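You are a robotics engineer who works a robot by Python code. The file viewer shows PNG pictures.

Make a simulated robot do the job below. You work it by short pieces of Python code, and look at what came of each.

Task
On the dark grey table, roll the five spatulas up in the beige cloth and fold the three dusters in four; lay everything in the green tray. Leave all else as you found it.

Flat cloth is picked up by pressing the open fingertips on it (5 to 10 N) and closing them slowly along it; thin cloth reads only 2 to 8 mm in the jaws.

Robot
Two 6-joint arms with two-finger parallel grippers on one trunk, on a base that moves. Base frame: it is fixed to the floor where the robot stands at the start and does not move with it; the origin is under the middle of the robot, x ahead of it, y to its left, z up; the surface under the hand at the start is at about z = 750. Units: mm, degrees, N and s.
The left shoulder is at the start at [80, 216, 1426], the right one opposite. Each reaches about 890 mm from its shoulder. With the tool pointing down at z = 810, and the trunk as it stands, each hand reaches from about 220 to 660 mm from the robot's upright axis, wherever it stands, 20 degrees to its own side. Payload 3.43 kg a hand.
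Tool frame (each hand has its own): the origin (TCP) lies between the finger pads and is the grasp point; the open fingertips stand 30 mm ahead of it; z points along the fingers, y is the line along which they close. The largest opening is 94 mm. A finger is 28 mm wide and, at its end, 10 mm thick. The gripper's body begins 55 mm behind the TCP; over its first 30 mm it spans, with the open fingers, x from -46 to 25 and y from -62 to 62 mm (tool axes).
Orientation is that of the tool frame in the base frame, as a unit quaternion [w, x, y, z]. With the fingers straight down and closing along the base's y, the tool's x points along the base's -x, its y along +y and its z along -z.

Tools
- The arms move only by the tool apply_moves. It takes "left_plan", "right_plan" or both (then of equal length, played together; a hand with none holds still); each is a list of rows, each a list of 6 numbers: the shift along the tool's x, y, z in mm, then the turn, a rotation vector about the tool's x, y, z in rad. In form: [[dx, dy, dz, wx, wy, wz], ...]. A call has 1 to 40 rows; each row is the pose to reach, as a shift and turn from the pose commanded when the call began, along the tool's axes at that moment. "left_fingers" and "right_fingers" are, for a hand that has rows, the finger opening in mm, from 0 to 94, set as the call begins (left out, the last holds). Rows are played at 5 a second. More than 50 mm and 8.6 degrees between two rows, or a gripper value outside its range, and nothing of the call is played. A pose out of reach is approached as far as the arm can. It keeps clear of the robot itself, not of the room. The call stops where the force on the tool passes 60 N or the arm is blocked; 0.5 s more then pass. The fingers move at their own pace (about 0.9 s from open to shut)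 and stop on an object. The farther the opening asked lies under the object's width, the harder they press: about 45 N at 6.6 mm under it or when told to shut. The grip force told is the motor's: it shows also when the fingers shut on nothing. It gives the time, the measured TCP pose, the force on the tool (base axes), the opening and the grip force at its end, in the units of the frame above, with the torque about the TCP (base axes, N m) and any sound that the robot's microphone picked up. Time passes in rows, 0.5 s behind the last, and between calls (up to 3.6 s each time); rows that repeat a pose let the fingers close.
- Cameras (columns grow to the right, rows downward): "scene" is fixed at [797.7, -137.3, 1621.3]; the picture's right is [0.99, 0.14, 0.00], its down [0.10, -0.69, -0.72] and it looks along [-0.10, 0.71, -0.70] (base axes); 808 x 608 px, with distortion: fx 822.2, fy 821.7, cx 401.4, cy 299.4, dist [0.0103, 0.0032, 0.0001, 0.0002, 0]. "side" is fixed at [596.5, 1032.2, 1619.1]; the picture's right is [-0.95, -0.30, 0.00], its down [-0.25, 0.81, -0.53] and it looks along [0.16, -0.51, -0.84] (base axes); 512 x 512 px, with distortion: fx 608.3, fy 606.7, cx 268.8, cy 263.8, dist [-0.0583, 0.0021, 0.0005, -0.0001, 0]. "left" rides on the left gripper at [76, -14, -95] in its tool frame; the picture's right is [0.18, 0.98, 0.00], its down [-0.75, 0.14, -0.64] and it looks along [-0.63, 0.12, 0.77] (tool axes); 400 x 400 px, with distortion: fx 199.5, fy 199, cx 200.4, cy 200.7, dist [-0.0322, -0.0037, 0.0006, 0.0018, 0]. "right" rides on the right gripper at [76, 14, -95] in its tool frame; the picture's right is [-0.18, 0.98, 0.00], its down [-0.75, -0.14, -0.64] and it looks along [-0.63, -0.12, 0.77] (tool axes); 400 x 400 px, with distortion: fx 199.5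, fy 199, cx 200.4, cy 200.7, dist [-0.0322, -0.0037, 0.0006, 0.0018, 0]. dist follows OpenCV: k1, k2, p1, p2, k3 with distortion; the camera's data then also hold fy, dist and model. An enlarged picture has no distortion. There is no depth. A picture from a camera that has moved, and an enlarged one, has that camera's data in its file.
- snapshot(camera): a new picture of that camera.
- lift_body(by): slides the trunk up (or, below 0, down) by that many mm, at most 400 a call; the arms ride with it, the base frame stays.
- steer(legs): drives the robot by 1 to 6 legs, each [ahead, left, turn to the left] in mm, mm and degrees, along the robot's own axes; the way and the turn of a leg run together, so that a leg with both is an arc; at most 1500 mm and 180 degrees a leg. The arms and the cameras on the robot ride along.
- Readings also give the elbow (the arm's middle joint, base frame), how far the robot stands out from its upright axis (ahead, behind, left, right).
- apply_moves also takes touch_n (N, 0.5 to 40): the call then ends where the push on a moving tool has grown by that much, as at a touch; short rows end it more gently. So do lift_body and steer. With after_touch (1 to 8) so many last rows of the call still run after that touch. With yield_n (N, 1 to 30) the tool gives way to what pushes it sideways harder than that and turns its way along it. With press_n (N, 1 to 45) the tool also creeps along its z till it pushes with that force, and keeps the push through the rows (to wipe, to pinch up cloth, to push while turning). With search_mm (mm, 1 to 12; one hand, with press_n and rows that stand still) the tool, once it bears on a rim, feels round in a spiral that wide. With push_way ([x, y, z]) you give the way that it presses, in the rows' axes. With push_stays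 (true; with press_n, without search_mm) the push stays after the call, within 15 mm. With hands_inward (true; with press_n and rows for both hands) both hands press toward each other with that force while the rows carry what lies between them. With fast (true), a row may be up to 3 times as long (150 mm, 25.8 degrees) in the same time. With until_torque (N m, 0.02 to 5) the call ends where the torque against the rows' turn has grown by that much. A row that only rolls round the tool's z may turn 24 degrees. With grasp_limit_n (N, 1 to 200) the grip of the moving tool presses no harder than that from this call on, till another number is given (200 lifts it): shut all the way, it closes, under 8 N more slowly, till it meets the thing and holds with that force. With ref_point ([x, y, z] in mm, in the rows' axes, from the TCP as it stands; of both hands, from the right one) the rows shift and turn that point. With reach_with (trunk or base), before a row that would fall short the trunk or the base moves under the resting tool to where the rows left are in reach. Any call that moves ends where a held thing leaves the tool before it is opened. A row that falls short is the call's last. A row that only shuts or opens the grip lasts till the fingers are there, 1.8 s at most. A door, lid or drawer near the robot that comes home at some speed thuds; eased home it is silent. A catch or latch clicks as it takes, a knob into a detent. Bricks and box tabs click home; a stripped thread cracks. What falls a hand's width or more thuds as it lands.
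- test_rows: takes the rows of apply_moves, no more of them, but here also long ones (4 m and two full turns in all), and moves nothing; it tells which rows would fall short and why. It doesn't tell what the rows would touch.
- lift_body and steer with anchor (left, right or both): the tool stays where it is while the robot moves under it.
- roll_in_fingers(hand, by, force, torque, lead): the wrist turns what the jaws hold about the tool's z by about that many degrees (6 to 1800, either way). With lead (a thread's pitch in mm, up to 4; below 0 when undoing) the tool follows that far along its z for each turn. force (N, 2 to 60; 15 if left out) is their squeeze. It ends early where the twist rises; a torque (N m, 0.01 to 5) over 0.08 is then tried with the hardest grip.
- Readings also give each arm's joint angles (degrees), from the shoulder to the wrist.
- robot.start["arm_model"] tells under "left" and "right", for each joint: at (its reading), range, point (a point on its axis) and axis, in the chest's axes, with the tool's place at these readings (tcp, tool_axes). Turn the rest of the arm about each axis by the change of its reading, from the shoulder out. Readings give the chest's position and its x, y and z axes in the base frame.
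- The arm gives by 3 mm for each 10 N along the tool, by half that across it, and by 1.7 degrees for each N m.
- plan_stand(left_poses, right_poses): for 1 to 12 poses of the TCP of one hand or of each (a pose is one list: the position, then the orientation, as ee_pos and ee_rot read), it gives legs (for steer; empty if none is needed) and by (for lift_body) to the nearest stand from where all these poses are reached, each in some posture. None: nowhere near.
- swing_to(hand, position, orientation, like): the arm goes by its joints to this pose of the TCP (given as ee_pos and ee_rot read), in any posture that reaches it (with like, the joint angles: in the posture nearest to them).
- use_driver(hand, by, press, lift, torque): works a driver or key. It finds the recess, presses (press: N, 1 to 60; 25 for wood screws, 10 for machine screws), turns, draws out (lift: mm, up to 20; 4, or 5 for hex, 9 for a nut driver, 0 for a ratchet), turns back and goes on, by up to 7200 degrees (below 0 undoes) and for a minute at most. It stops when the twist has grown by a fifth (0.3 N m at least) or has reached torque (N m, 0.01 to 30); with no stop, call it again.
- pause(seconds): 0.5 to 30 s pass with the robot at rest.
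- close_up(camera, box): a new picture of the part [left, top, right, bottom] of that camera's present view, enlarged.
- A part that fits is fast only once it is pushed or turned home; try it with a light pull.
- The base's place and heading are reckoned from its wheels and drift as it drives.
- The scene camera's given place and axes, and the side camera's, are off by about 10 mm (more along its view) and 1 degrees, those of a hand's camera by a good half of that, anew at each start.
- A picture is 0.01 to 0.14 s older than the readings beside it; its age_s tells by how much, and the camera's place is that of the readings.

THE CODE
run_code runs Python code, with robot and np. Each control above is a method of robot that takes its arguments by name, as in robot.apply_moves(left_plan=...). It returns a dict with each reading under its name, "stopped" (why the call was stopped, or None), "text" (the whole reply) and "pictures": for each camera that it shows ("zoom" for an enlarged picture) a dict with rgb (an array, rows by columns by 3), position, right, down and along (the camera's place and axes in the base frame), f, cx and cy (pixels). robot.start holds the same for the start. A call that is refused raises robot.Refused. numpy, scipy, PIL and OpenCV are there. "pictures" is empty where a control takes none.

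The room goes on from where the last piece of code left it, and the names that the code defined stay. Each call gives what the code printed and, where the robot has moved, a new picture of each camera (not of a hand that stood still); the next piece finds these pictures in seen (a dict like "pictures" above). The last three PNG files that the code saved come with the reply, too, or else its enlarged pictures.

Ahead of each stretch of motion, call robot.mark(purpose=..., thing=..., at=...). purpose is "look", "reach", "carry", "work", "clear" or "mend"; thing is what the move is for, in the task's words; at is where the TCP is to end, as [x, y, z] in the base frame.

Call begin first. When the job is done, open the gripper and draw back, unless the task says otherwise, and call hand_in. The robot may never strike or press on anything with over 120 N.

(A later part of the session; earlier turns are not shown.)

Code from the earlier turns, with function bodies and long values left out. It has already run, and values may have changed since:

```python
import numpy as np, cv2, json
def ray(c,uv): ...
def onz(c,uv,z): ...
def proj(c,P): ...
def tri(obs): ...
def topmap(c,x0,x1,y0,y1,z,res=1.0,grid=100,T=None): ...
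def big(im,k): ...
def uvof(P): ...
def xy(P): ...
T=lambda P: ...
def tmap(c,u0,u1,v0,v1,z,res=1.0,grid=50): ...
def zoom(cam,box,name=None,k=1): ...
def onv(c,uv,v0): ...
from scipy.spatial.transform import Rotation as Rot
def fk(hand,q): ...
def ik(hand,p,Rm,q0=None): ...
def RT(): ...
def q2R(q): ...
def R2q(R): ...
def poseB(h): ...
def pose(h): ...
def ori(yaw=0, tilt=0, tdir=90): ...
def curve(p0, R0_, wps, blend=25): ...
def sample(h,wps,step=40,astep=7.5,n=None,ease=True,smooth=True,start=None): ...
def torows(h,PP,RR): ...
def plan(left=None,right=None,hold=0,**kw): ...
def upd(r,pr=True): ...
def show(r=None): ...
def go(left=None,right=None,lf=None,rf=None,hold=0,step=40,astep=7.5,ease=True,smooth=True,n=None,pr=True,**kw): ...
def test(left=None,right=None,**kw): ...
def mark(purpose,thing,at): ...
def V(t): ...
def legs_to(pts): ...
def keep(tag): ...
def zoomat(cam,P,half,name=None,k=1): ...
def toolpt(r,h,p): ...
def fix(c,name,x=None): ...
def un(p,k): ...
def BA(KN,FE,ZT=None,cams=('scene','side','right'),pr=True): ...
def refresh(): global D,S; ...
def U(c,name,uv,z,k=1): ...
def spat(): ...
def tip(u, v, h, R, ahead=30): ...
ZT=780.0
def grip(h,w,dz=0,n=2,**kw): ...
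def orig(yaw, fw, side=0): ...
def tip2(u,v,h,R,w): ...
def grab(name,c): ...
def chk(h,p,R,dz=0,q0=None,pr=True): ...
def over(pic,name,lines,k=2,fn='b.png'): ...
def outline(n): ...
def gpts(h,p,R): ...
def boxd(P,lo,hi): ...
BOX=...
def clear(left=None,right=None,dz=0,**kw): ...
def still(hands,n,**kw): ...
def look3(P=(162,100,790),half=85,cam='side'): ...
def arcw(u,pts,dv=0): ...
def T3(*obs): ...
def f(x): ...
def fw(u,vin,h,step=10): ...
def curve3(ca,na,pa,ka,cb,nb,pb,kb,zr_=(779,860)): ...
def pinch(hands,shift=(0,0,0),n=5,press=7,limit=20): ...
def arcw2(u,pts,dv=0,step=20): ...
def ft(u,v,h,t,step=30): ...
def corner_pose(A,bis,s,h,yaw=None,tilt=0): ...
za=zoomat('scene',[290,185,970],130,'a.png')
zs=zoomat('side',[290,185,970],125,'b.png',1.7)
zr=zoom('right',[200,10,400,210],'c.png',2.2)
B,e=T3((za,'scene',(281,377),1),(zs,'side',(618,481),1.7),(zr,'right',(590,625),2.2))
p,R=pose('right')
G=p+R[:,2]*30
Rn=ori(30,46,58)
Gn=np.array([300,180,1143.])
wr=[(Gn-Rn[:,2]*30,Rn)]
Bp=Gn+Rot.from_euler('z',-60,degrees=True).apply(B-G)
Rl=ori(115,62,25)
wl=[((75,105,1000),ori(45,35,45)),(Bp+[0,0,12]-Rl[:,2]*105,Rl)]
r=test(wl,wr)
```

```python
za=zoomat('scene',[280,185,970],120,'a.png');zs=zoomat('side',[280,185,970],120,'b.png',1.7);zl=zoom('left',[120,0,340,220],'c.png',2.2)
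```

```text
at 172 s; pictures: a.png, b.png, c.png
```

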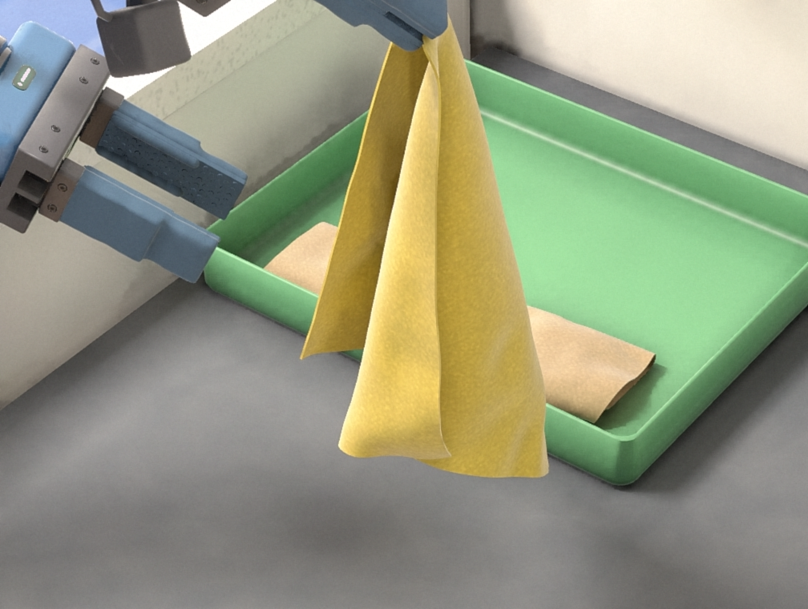

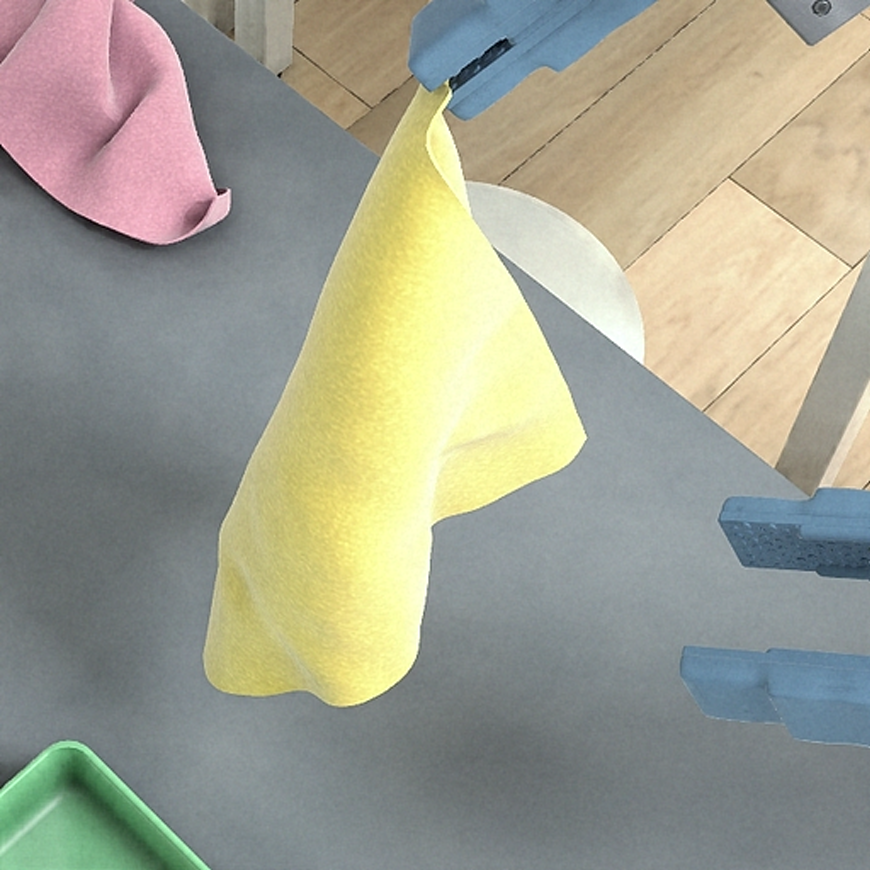

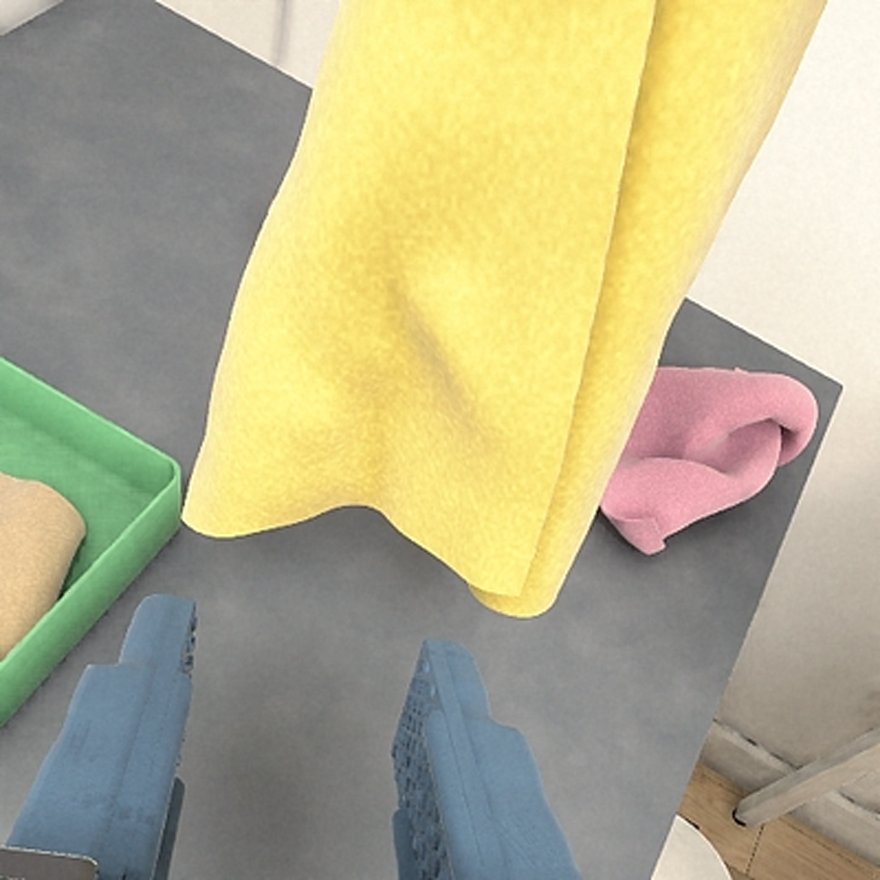

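```python
B,e=T3((za,'scene',(300,359),1),(zs,'side',(587,436),1.7),(zl,'left',(522,597),2.2));print('B',B,e)
print(T3((za,'scene',(300,359),1),(zs,'side',(587,436),1.7)))
curve3(za,'scene',[(312,325),(327,270),(347,195),(370,110)],1,zs,'side',[(587,436),(565,385),(520,290),(470,210),(455,150)],1.7,(900,1160))
curve3(za,'scene',[(320,353),(345,350),(360,350)],1,zs,'side',[(587,436),(572,464),(520,490),(480,508),(432,525)],1.7,(850,1100))
curve3(zl,'left',[(490,590),(440,555),(385,515),(350,505)],2.2,zs,'side',[(587,436),(572,464),(520,490),(480,508),(432,525)],1.7,(850,1000))
curve3(zl,'left',[(545,520),(575,400),(605,260),(635,100)],2.2,zs,'side',[(587,436),(565,385),(520,290),(470,210),(455,150)],1.7,(900,1090))
print(robot.snapshot(camera='side')['text'][:60])
```

```text
B [249.6 139.1 952.6] [0.1, 0.2, 0.2]
(array([249.5, 139.1, 952.4]), [0.1, 0.1])
(312, 325) [254.7 144.  973.2] 0.1
(327, 270) [ 258.3  153.5 1002.5] 0.2
(347, 195) [ 262.5  166.3 1040.5] 0.2
(370, 110) [ 266.2  181.3 1080.8] 0.2
(320, 353) [249.6 154.2 946. ] 0.2
(345, 350) [254.9 167.1 941.8] 0.2
(360, 350) [258.7 174.2 938.8] 0.1
(490, 590) [246.7 147.9 952.2] 0.2
(440, 555) [251.1 165.2 949.8] 0.1
(385, 515) [263.  186.8 940.2] 0.1
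(350, 505) [264.3 198.7 935.2] 9.6
(545, 520) [254.3 145.  975. ] 0.2
(575, 400) [ 258.6  153.5 1003. ] 0.1
(605, 260) [ 261.6  161.8 1028. ] 0.2
(635, 100) [ 263.5  169.6 1049.8] 0.5
taken
at 172 s; pictures: none, as the robot has not moved
```

```python
az=47;Rl=ori(az+90,62,az)
a=np.array([np.cos(np.radians(66)),np.sin(np.radians(66)),0])
Tt=B+a*20+[0,0,2]
pl=Tt-Rl[:,2]*30
wl=[(pl-Rl[:,2]*48,Rl,25),(pl,Rl,16)]
clear(wl);r=test(wl)
if 'short' not in r['text']:
    go(wl[:1],lf=46)
    za=zoomat('scene',[265,160,970],90,'a.png');zs=zoomat('side',[265,160,970],90,'b.png',1.7);zl=zoom('left',[120,20,320,220],'c.png',2.2)
```

```text
{'left ik': np.float64(55.2), 'left j6': -44, 'left j7': 172, 'left table': 175, 'arms': 42}
left hand would fall short: row 3, 4, 5, 6, 7, 8 (row 3: joint 6 at its end (1 is at the shoulder); short by 21.0 mm and 6.0 degrees; no clear posture reaches the last pose from here; it does with the base -100.0 mm ahead and 0.0 to the left; it does with the tool turned by [-1.0, -12.0, -9.0] degrees about the base axes; with reach_with the robot looks for a place from which the rows are in reach)
at 172 s; pictures: scene, side
```

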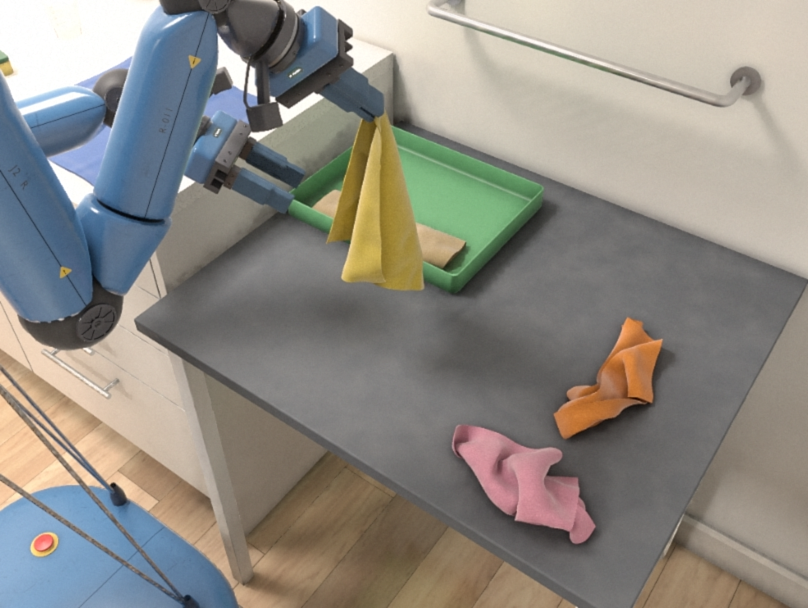

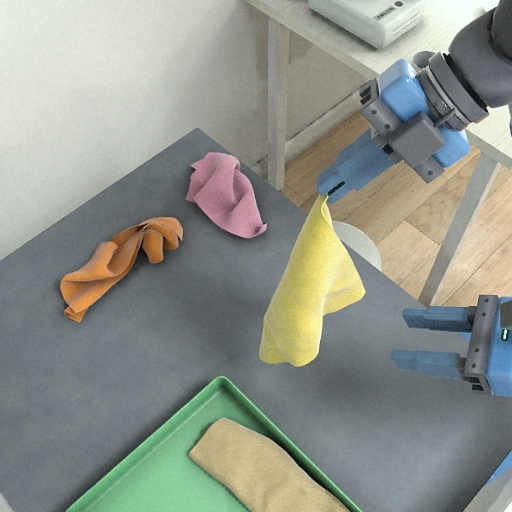

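```python
za=zoomat('scene',[280,185,970],120);zl=zoom('left',[120,0,340,220])
curve3(za,'scene',[(340,445),(355,390),(372,310)],1,zl,'left',[(545,614),(575,555),(610,470),(660,345),(690,290)],2.2,(850,1050))
for az in (28,25,22):
    Rl=ori(az+90,62,az);d=np.array([np.cos(np.radians(az)),np.sin(np.radians(az)),0]);n=np.array([-d[1],d[0],0])
    Tt=B+d*18+n*6+[0,0,3];pl=Tt-Rl[:,2]*30
    wl=[(pl-Rl[:,2]*45,Rl,25),(pl,Rl,14)]
    res=clear(wl)
    if res['left j7']<168 and res['left ik']<1: break
print(az,Tt,Tt-n*19);r=test(wl)
```

```text
(340, 445) [281.9 127.7 921. ] 0.1
(355, 390) [288.6 133.5 956.2] 0.2
(372, 310) [ 293.8  142.8 1002. ] 0.3
{'left ik': 0, 'left j6': -45, 'left j7': 165, 'left table': 176, 'arms': 46}
28 [262.6 152.9 955.6] [271.6 136.1 955.6]
every row is in reach
at 172 s; pictures: scene, side, 334_zoom.png, 335_zoom.png
```

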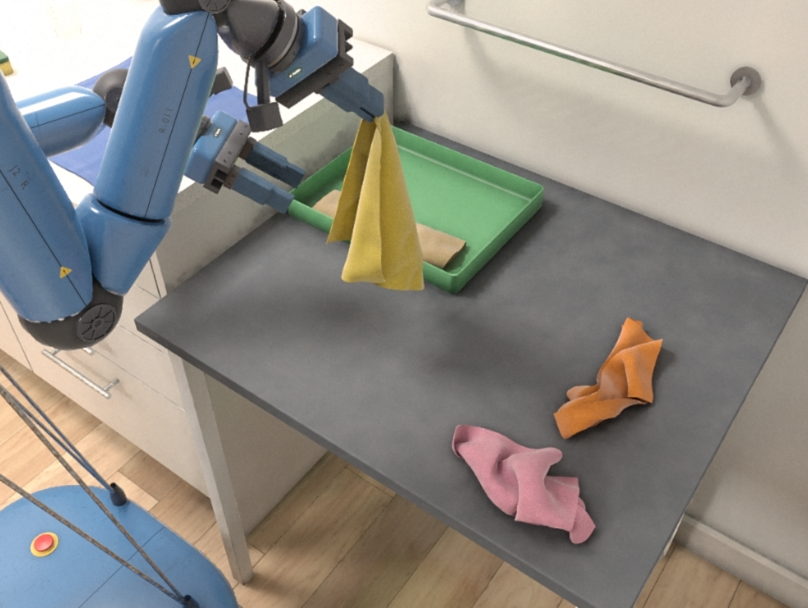

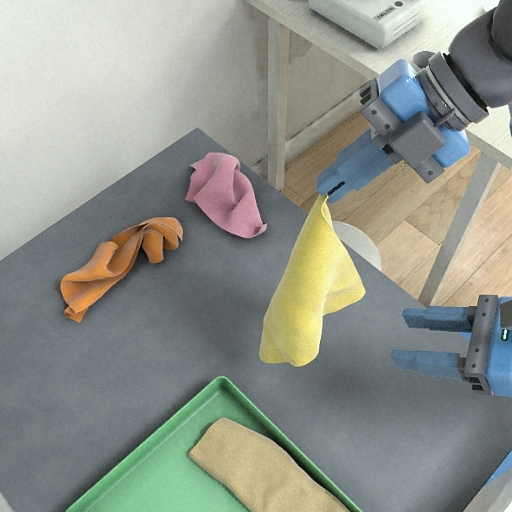

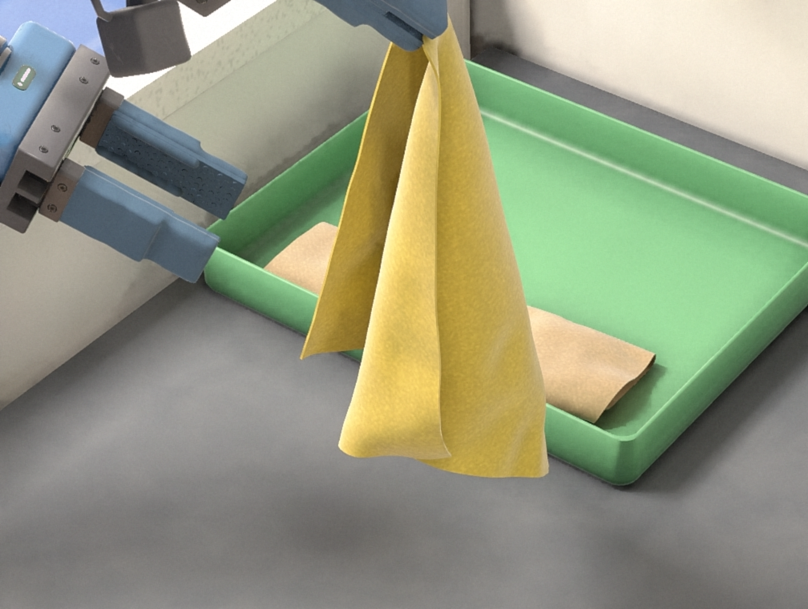

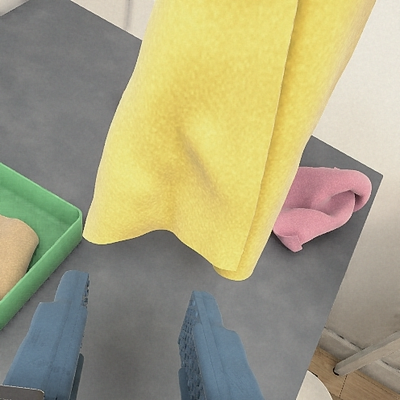

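```python
go(wl,lf=38)
za=zoomat('scene',[260,150,960],60,'a.png');zs=zoomat('side',[260,150,960],60,'b.png',1.5);zl=zoom('left',[120,60,280,220],'c.png',2)
```

```text
t 174.3 stopped None chest z 1425.3
  left [239.1 140.3 969.4] z [0.78, 0.42, -0.46] y [0.48, -0.88, -0.0] F [0.9 0.7 1.5] w 38.0 g 0.2 q [-51.5, 9.8, 0.0, 84.9, 15.1, -33.5, 162.8] elb [-173.5 -142.1 1075. ]
  right [ 289.2  162.8 1164. ] z [0.38, 0.61, -0.7] y [-0.72, -0.27, -0.63] F [-2.9  3.2 -0.1] w 2.3 g 18.6 q [6.6, 0.5, 0.0, 145.8, -17.8, -102.6, -48.2] elb [ 185.3 -167.8 1063. ]
at 175 s; pictures: scene, left, side, a.png, b.png, c.png
```

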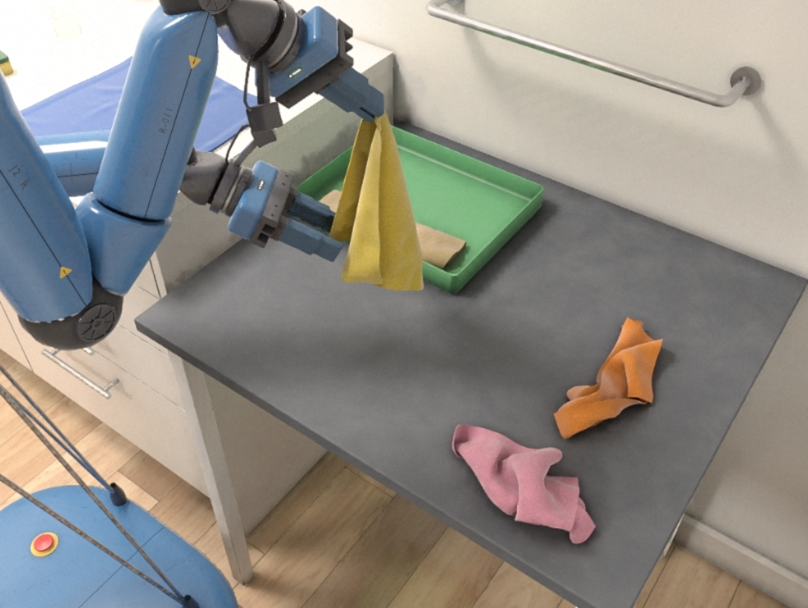

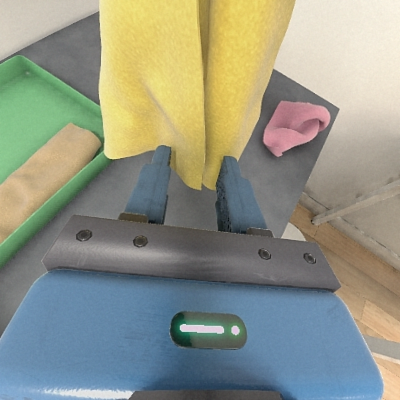

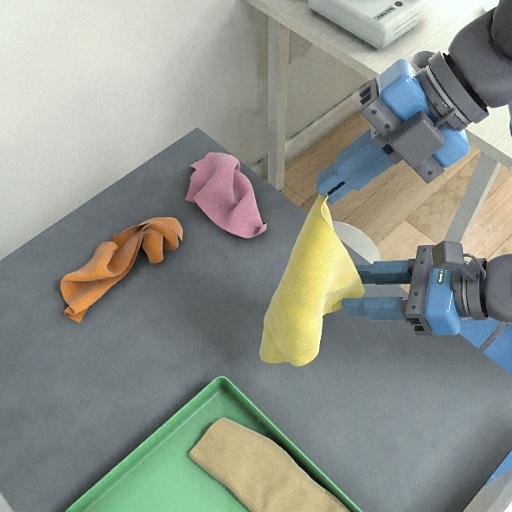

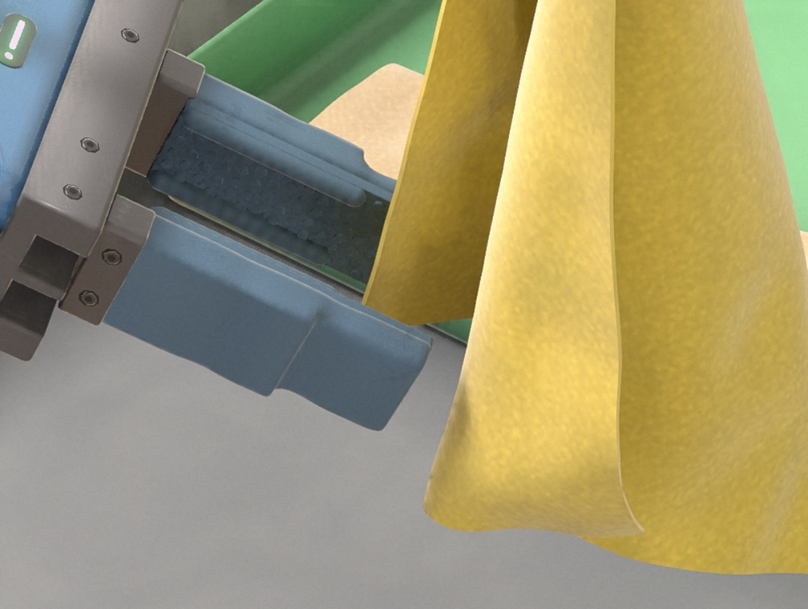

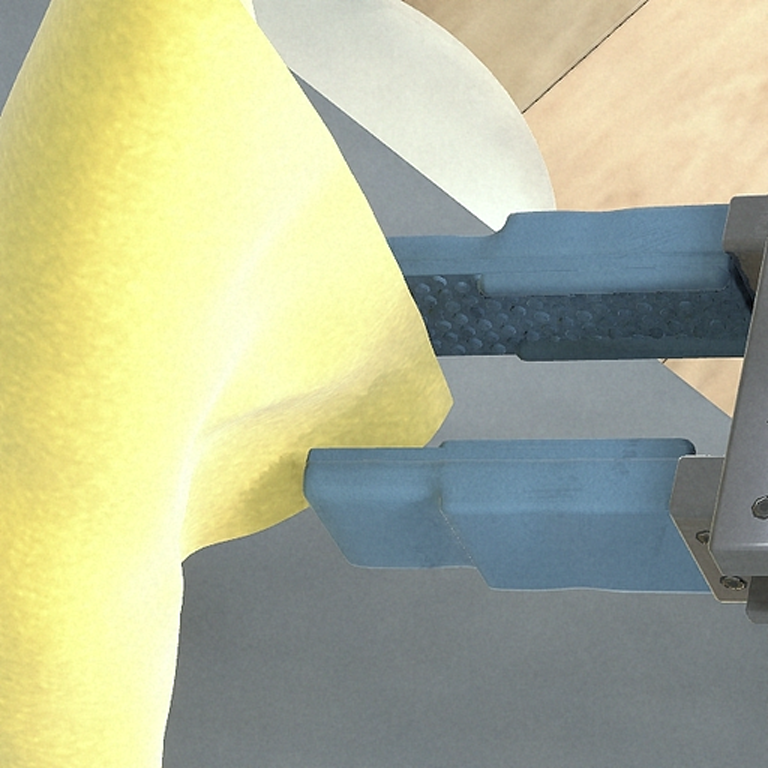

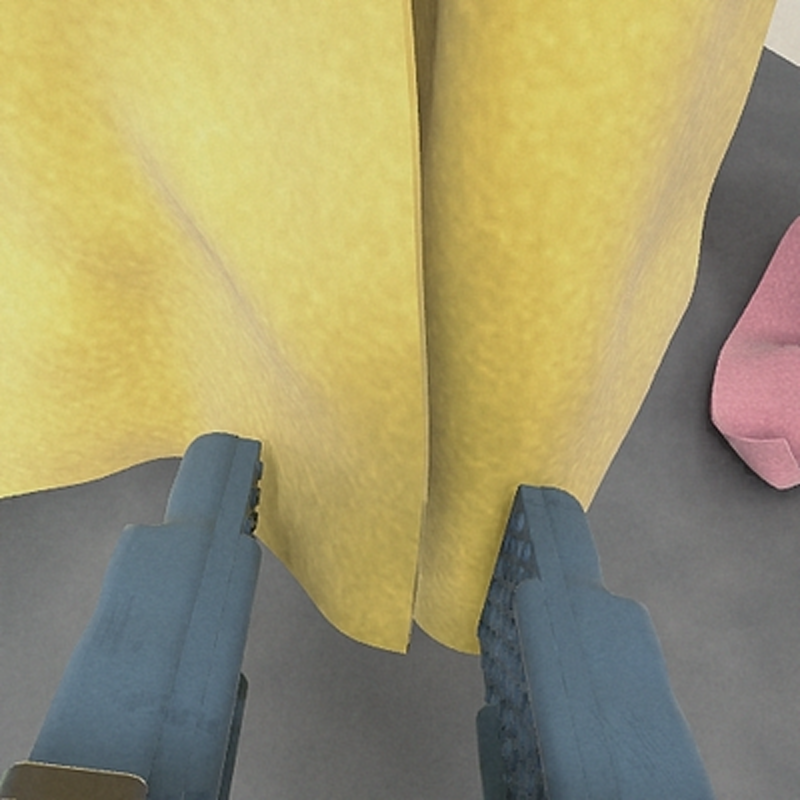

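```python
still(('left',),5,left_fingers=0,grasp_limit_n=20)
def tipof(h):
    p,R=pose(h);return p+R[:,2]*30
def at(P,R,step=32): return (np.array(P,float)-R[:,2]*30,R,step)
print(tipof('left'),tipof('right'),np.linalg.norm(tipof('left')-tipof('right')))
def sep(wl,wr,**kw):
    N=max(len(sample(h,w,**kw)[0]) for h,w in (('left',wl),('right',wr)))
    T=[]
    for h,w in (('left',wl),('right',wr)):
        P,R=sample(h,w,n=N,**kw);T.append(P+R[:,:,2]*30)
    d=np.linalg.norm(T[0]-T[1],axis=1);print('sep',d.round());return d
Rh=ori(90,20,90)
wl=[at((185,140,985),ori(105,42,45)),at((120,115,1030),Rh)]
wr=[at((312,150,1095),ori(60,33,75)),at((312,115,1030),Rh)]
sep(wl,wr);clear(wl,wr);r=test(wl,wr)
```

```text
t 177.5 stopped None chest z 1425.3
  left [240.  140.6 969. ] z [0.78, 0.42, -0.46] y [0.47, -0.88, -0.0] F [0.4 0.8 1.5] w 2.0 g 18.4 q [-51.6, 10.0, 0.0, 84.8, 15.1, -33.5, 162.9] elb [-172.6 -141.6 1075. ]
  right [ 289.3  163.  1163.9] z [0.38, 0.61, -0.7] y [-0.72, -0.27, -0.63] F [-2.9  3.3 -0.1] w 2.3 g 18.8 q [6.6, 0.5, 0.0, 145.8, -17.8, -102.6, -48.2] elb [ 185.3 -167.8 1063. ]
[263.4 153.2 955.1] [ 300.6  181.2 1143. ] 193.54137754453336
sep [189. 182. 177. 173. 171. 170. 172. 175. 181. 188. 192.]
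{'left ik': 0, 'left j6': -113, 'left j7': 164, 'left table': 182, 'right ik': 0, 'right j6': -115, 'right j7': 113, 'right table': 272, 'arms': 37}
every row is in reach
at 178 s; pictures: scene, left, side
```

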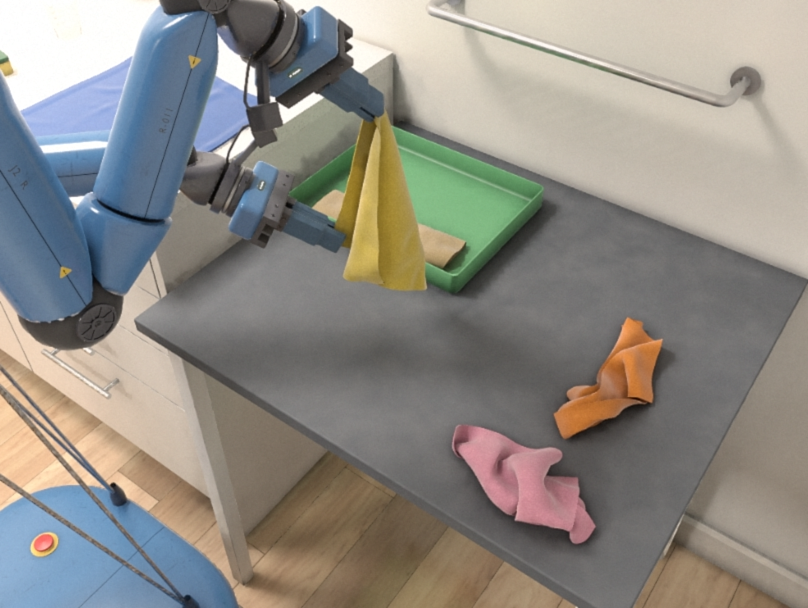

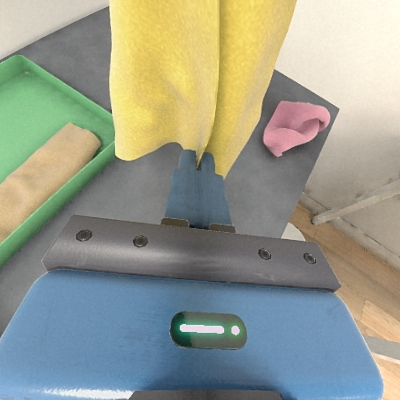

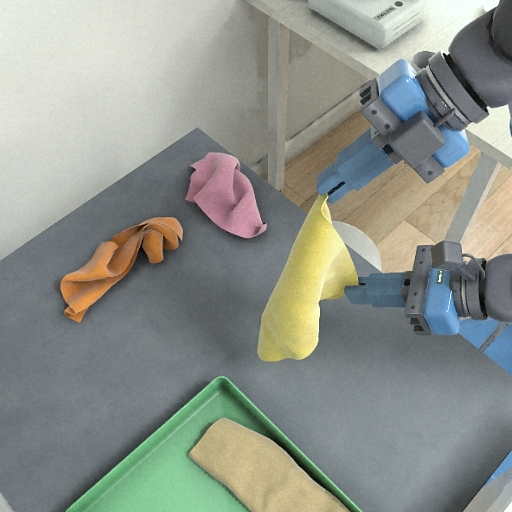

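```python
Rh=ori(90,25,90)
wl=[at((180,140,985),ori(105,42,48)),at((120,115,1030),Rh)]
wr=[at((314,150,1095),ori(60,36,75)),at((312,115,1030),Rh)]
sep(wl,wr);clear(wl,wr);r=test(wl,wr)
if 'short' not in r['text']:
    mark('work','yellow duster (spread it)',wr[-1][0])
    go(wl,wr)
    za=zoomat('scene',[215,115,920],150,'a.png');zs=zoomat('side',[215,115,920],140,'b.png',1.7)
```

```text
sep [190. 183. 179. 176. 175. 174. 174. 177. 182. 188. 192.]
{'left ik': 0, 'left j6': -110, 'left j7': 164, 'left table': 182, 'right ik': 0, 'right j6': -109, 'right j7': 114, 'right table': 272, 'arms': 37}
left hand would fall short: row 10, 11 (row 10: the arm would meet the robot's body; short by 15.0 mm and 8.0 degrees; no clear posture reaches the last pose from here; it does with the base -100.0 mm ahead and 0.0 to the left; it does with the tool turned by [-7.0, -12.0, -6.0] degrees about the base axes; with reach_with the robot looks for a place from which the rows are in reach)
at 178 s; pictures: scene, side
```

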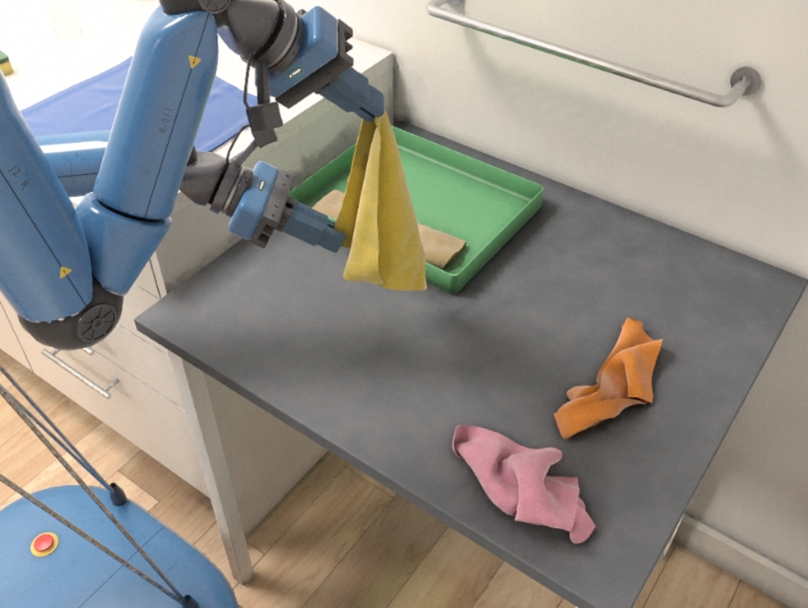

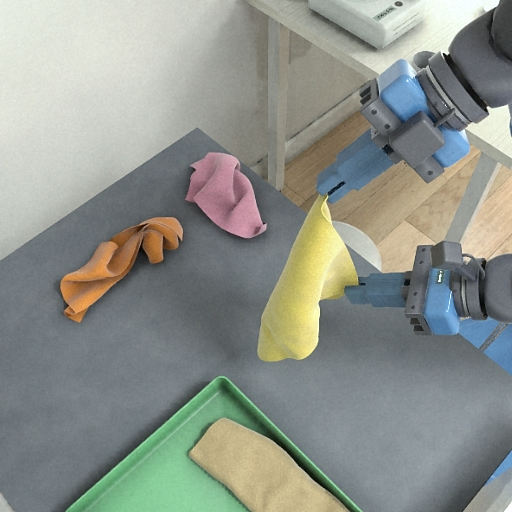

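```python
show()
```

```text
t 177.5 stopped None chest z 1425.3
  left [240.  140.6 969. ] z [0.78, 0.42, -0.46] y [0.47, -0.88, -0.0] F [0.4 0.8 1.5] w 2.0 g 18.4 q [-51.6, 10.0, 0.0, 84.8, 15.1, -33.5, 162.9] elb [-172.6 -141.6 1075. ]
  right [ 289.3  163.  1163.9] z [0.38, 0.61, -0.7] y [-0.72, -0.27, -0.63] F [-2.9  3.3 -0.1] w 2.3 g 18.8 q [6.6, 0.5, 0.0, 145.8, -17.8, -102.6, -48.2] elb [ 185.3 -167.8 1063. ]
at 178 s; pictures: none, as the robot has not moved
```

```python
from PIL import Image
s=robot.snapshot(camera='scene')['pictures']['scene'];d=robot.snapshot(camera='side')['pictures']['side']
Image.fromarray(s['rgb']).save('a.png');Image.fromarray(d['rgb']).resize((768,768)).save('b.png')
z=zoomat('scene',(280,200,950),130,'c.png')
print(BOX)
```

```text
{'counter': ([-900, 30, 0], [-18, 650, 915]), 'wall': ([-900, 645, 0], [1100, 700, 2000]), 'bar': ([95, 568, 1040], [585, 645, 1068]), 'whitetab': ([300, -1200, 0], [1100, -380, 790]), 'jar': ([-340, 470, 900], [-170, 620, 1100])}
at 178 s; pictures: a.png, b.png, c.png
```

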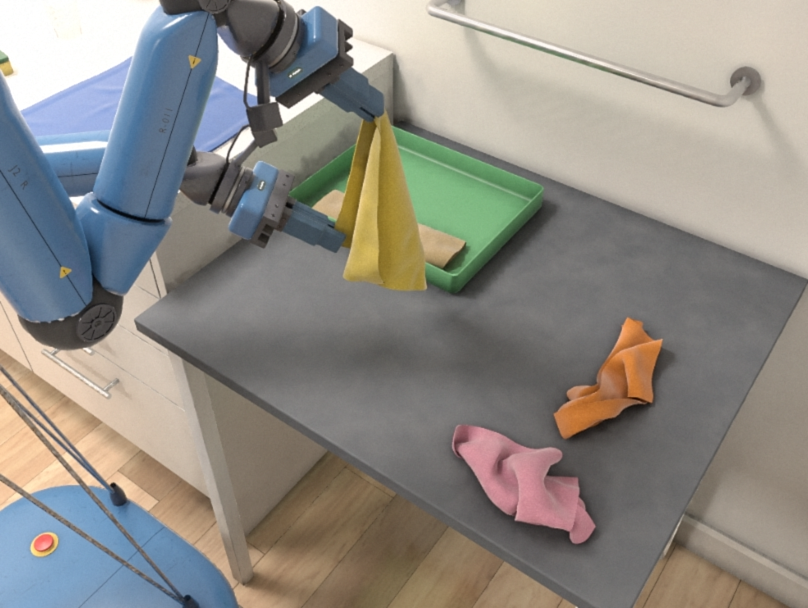

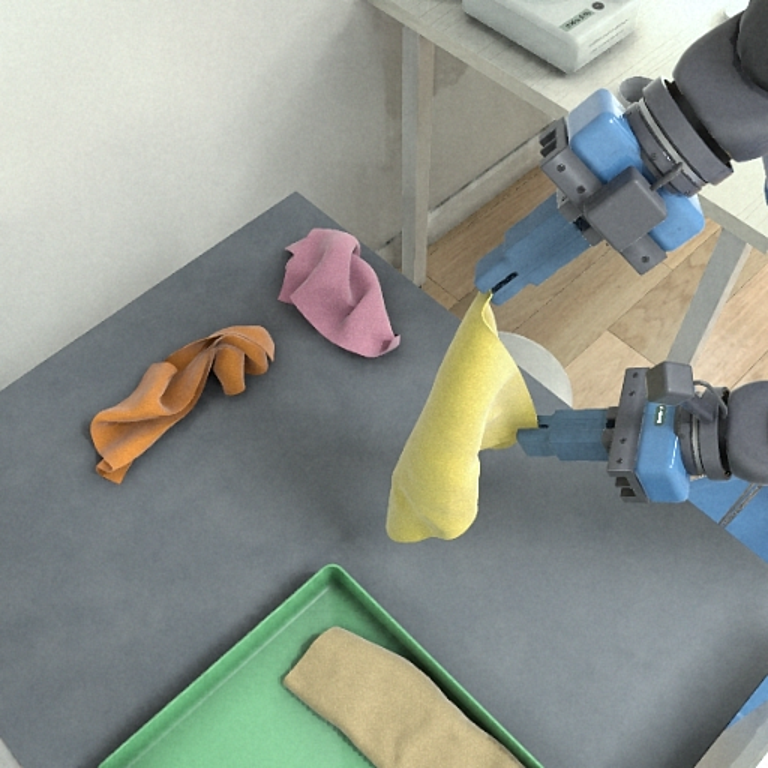

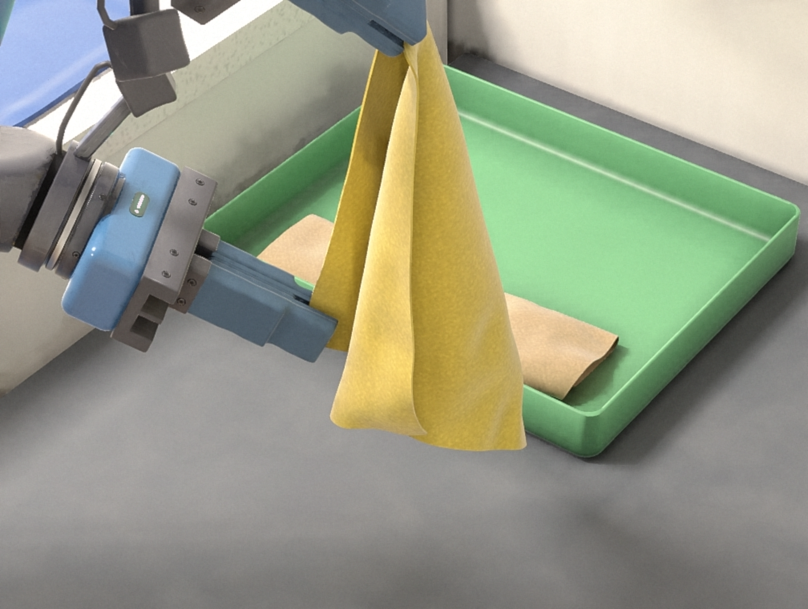

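```python
Rh=ori(90,22,90)
wl=[at((185,142,985),ori(105,42,45)),at((118,135,1030),Rh)]; wr=[at((312,158,1095),ori(60,34,75)),at((312,135,1030),Rh)]
sep(wl,wr);clear(wl,wr);r=test(wl,wr)
```

```text
sep [189. 181. 176. 173. 171. 171. 175. 181. 189. 194.]
{'left ik': 0, 'left j6': -111, 'left j7': 164, 'left table': 183, 'right ik': 0, 'right j6': -112, 'right j7': 112, 'right table': 272, 'arms': 38}
every row is in reach
at 178 s; pictures: scene, side
```

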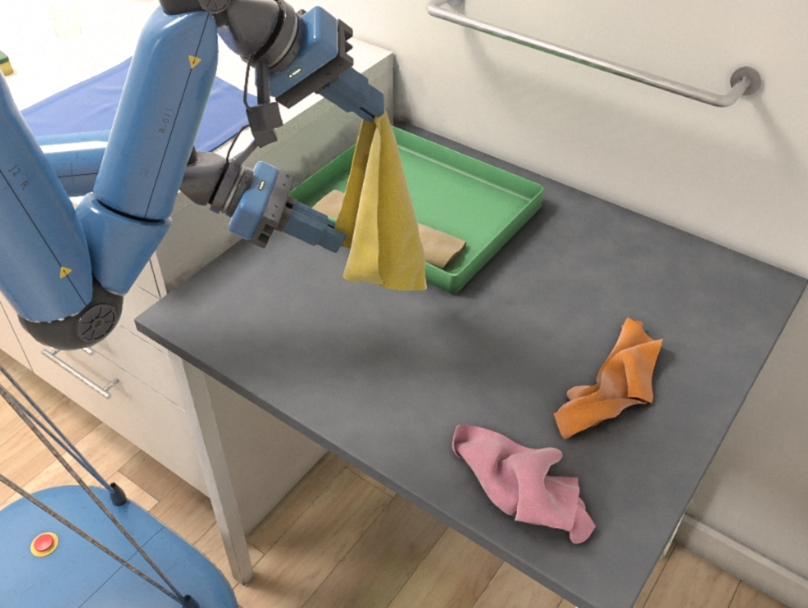

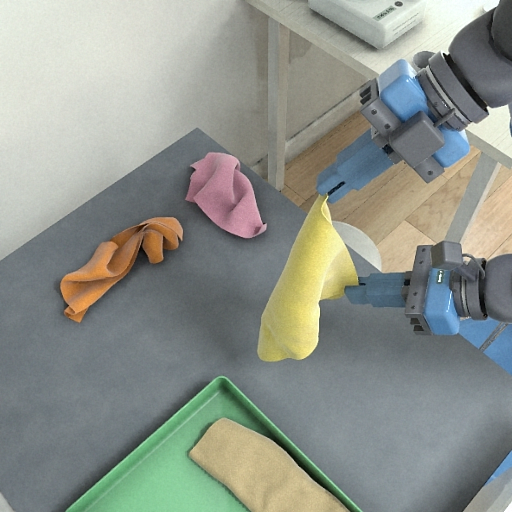

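```python
mark('work','yellow duster',wr[-1][0]);r=go(wl,wr,hold=1);print(tipof('left'),tipof('right'))
```

```text
t 180.1 stopped None chest z 1425.3
  left [ 117.3  123.6 1059.1] z [-0.0, 0.37, -0.93] y [0.0, -0.93, -0.37] F [ 2.   3.  -1.1] w 2.0 g 18.2 q [-55.3, 20.7, 0.0, 103.9, -19.5, -110.9, 136.9] elb [-116.2 -111.3 1100. ]
  right [ 311.7  122.8 1057.9] z [0.01, 0.37, -0.93] y [-0.0, -0.93, -0.37] F [-1.4  2.9 -0.6] w 2.3 g 19.0 q [26.5, -1.9, 0.0, 134.2, 10.3, -112.1, -111.5] elb [ 191.5 -185.  1062. ]
[ 117.2  134.8 1031.3] [ 311.9  134.  1030.1]
at 180 s; pictures: scene, right, left, side
```

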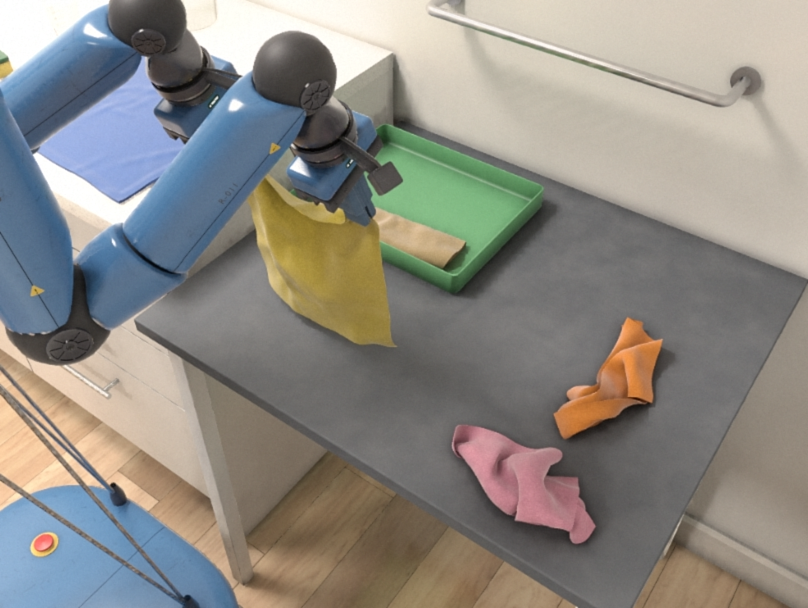

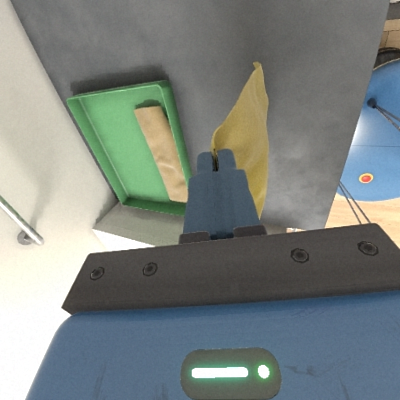

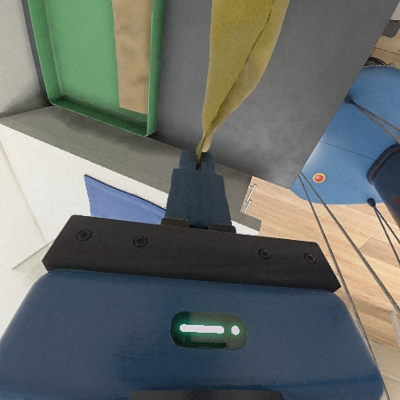

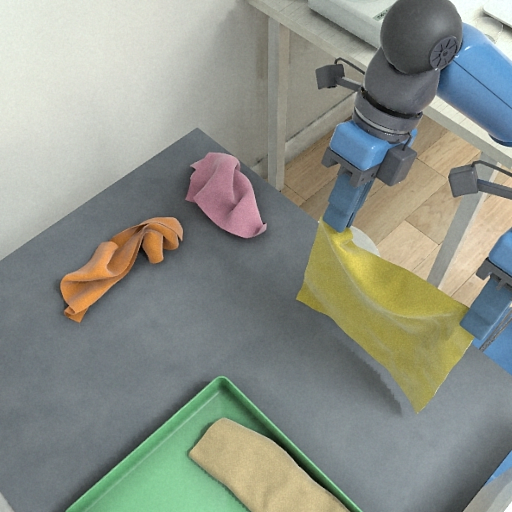

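```python
zs=zoomat('scene',(215,120,930),110,'a.png');zd=zoomat('side',(215,120,930),125,'b.png',k=1.5)
zl=zoom('left',[100,0,340,240],'c.png',2)
```

```text
at 181 s; pictures: a.png, b.png, c.png
```

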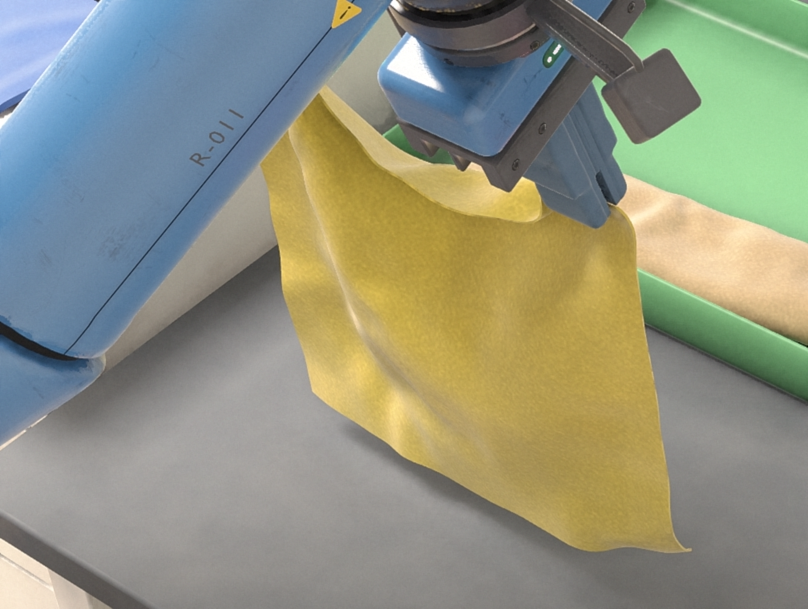

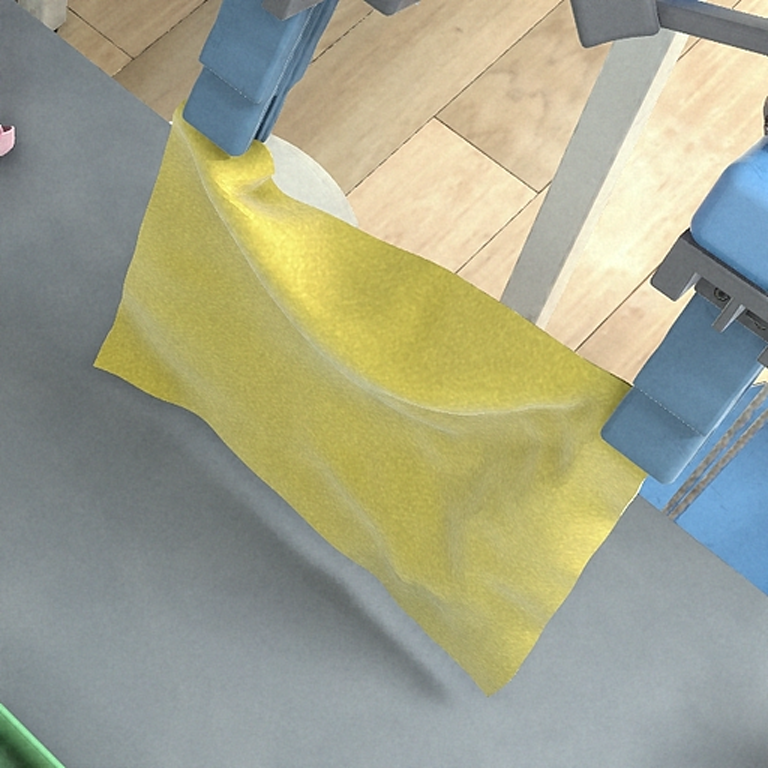

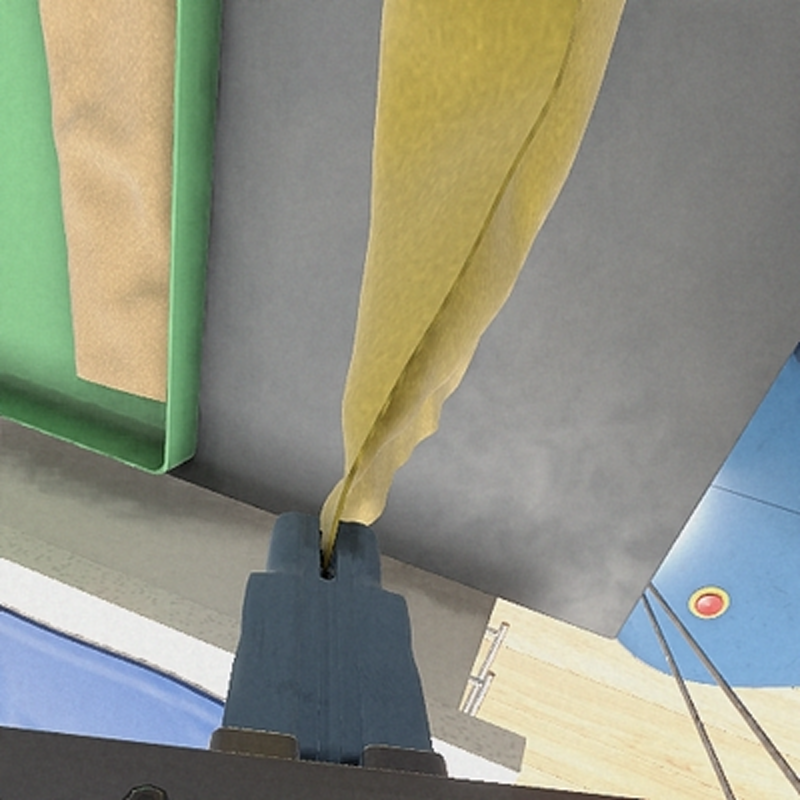

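```python
C,e1=T3((zs,'scene',(691,550),1),(zd,'side',(94,365),1.5));D_,e2=T3((zs,'scene',(313,392),1),(zd,'side',(493,696),1.5))
print(C,e1,D_,e2,np.linalg.norm(C-D_))
top=curve3(zs,'scene',[(330,110),(380,165),(420,195),(470,214),(510,221)],1,zd,'side',[(275,190),(330,217),(400,245),(470,285),(540,330),(630,385)],1.5,(940,1040))
print(top)
```

```text
[350.6 156.8 818.7] [0.1, 0.1] [115.1 144.6 801.8] [0.6, 0.6] 236.38003933817131
(330, 110) [ 182.7  120.2 1026.5] 0.3
(380, 165) [ 214.2  115.3 1013.8] 0.3
(420, 195) [ 236.4  115.1 1007.8] 0.1
(470, 214) [ 259.6  120.4 1004.8] 0.3
(510, 221) [ 277.3  125.9 1005.8] 0.3
None
at 181 s; pictures: none, as the robot has not moved
```

```python
def pair(seq,ul,ur,dr=-12,step=26):
    wl=[];wr=[]
    for v,h,t in seq:
        R=ori(90,t,90);wl.append(at((ul,v,ZT+h),R,step));wr.append(at((ur,v,ZT+h+dr),R,step))
    return wl,wr
wl,wr=pair([(132,234,21),(163,217,21),(220,180,21),(263,140,22),(290,108,23)],109,315)
sep(wl,wr);clear(wl,wr);r=test(wl,wr)
```

```text
sep [203. 206. 206. 206. 206. 206. 206. 206. 206. 206.]
{'left ik': 0, 'left j6': -110, 'left j7': 137, 'left table': 155, 'right ik': 0, 'right j6': -110, 'right j7': 113, 'right table': 143, 'arms': 50}
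every row is in reach
at 181 s; pictures: scene, side
```

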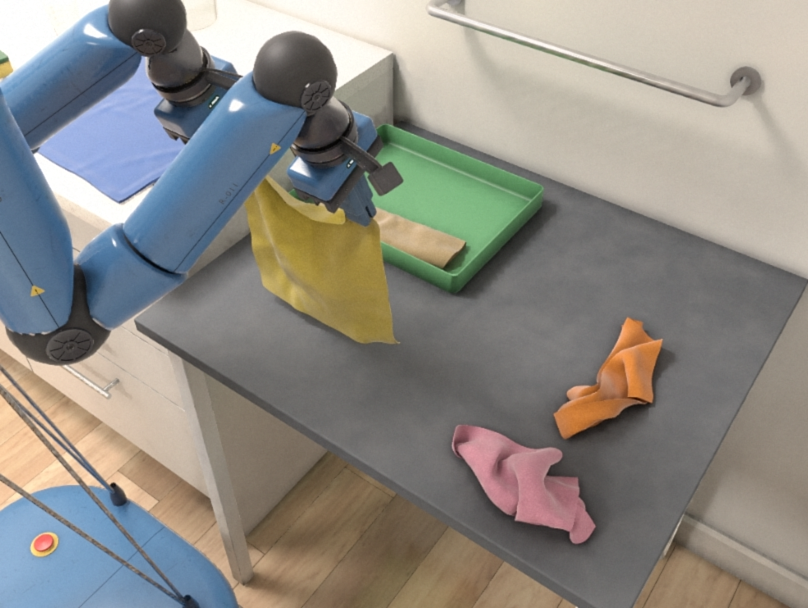

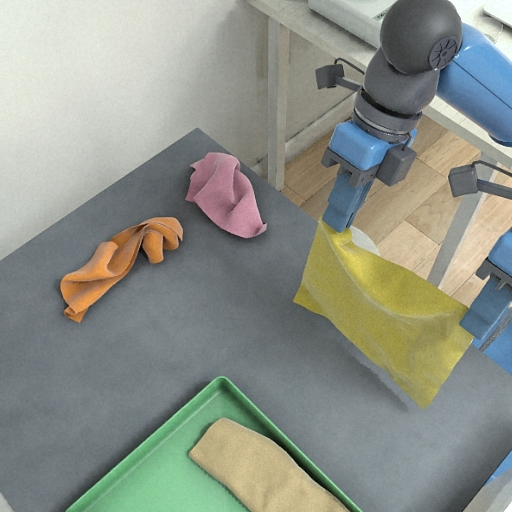

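```python
mark('work','yellow duster',wr[-1][0]);r=go(wl,wr);print(tipof('left'),tipof('right'))
```

```text
t 183.8 stopped None chest z 1425.3
  left [110.1 278.9 914.9] z [-0.0, 0.39, -0.92] y [-0.0, -0.92, -0.39] F [ 0.   3.  -0.1] w 2.0 g 19.0 q [-41.4, 31.6, 0.0, 59.3, -15.9, -74.0, 133.9] elb [-103.3  -37.8 1136. ]
  right [315.3 279.2 903.2] z [-0.01, 0.39, -0.92] y [0.0, -0.92, -0.39] F [-2.1  2.1  0.7] w 2.3 g 19.0 q [17.8, 11.6, 0.0, 87.6, 7.6, -77.5, -108.8] elb [ 214.7 -103.4 1078. ]
[110.1 290.6 887.3] [315.1 290.9 875.6]
at 184 s; pictures: scene, right, left, side
```

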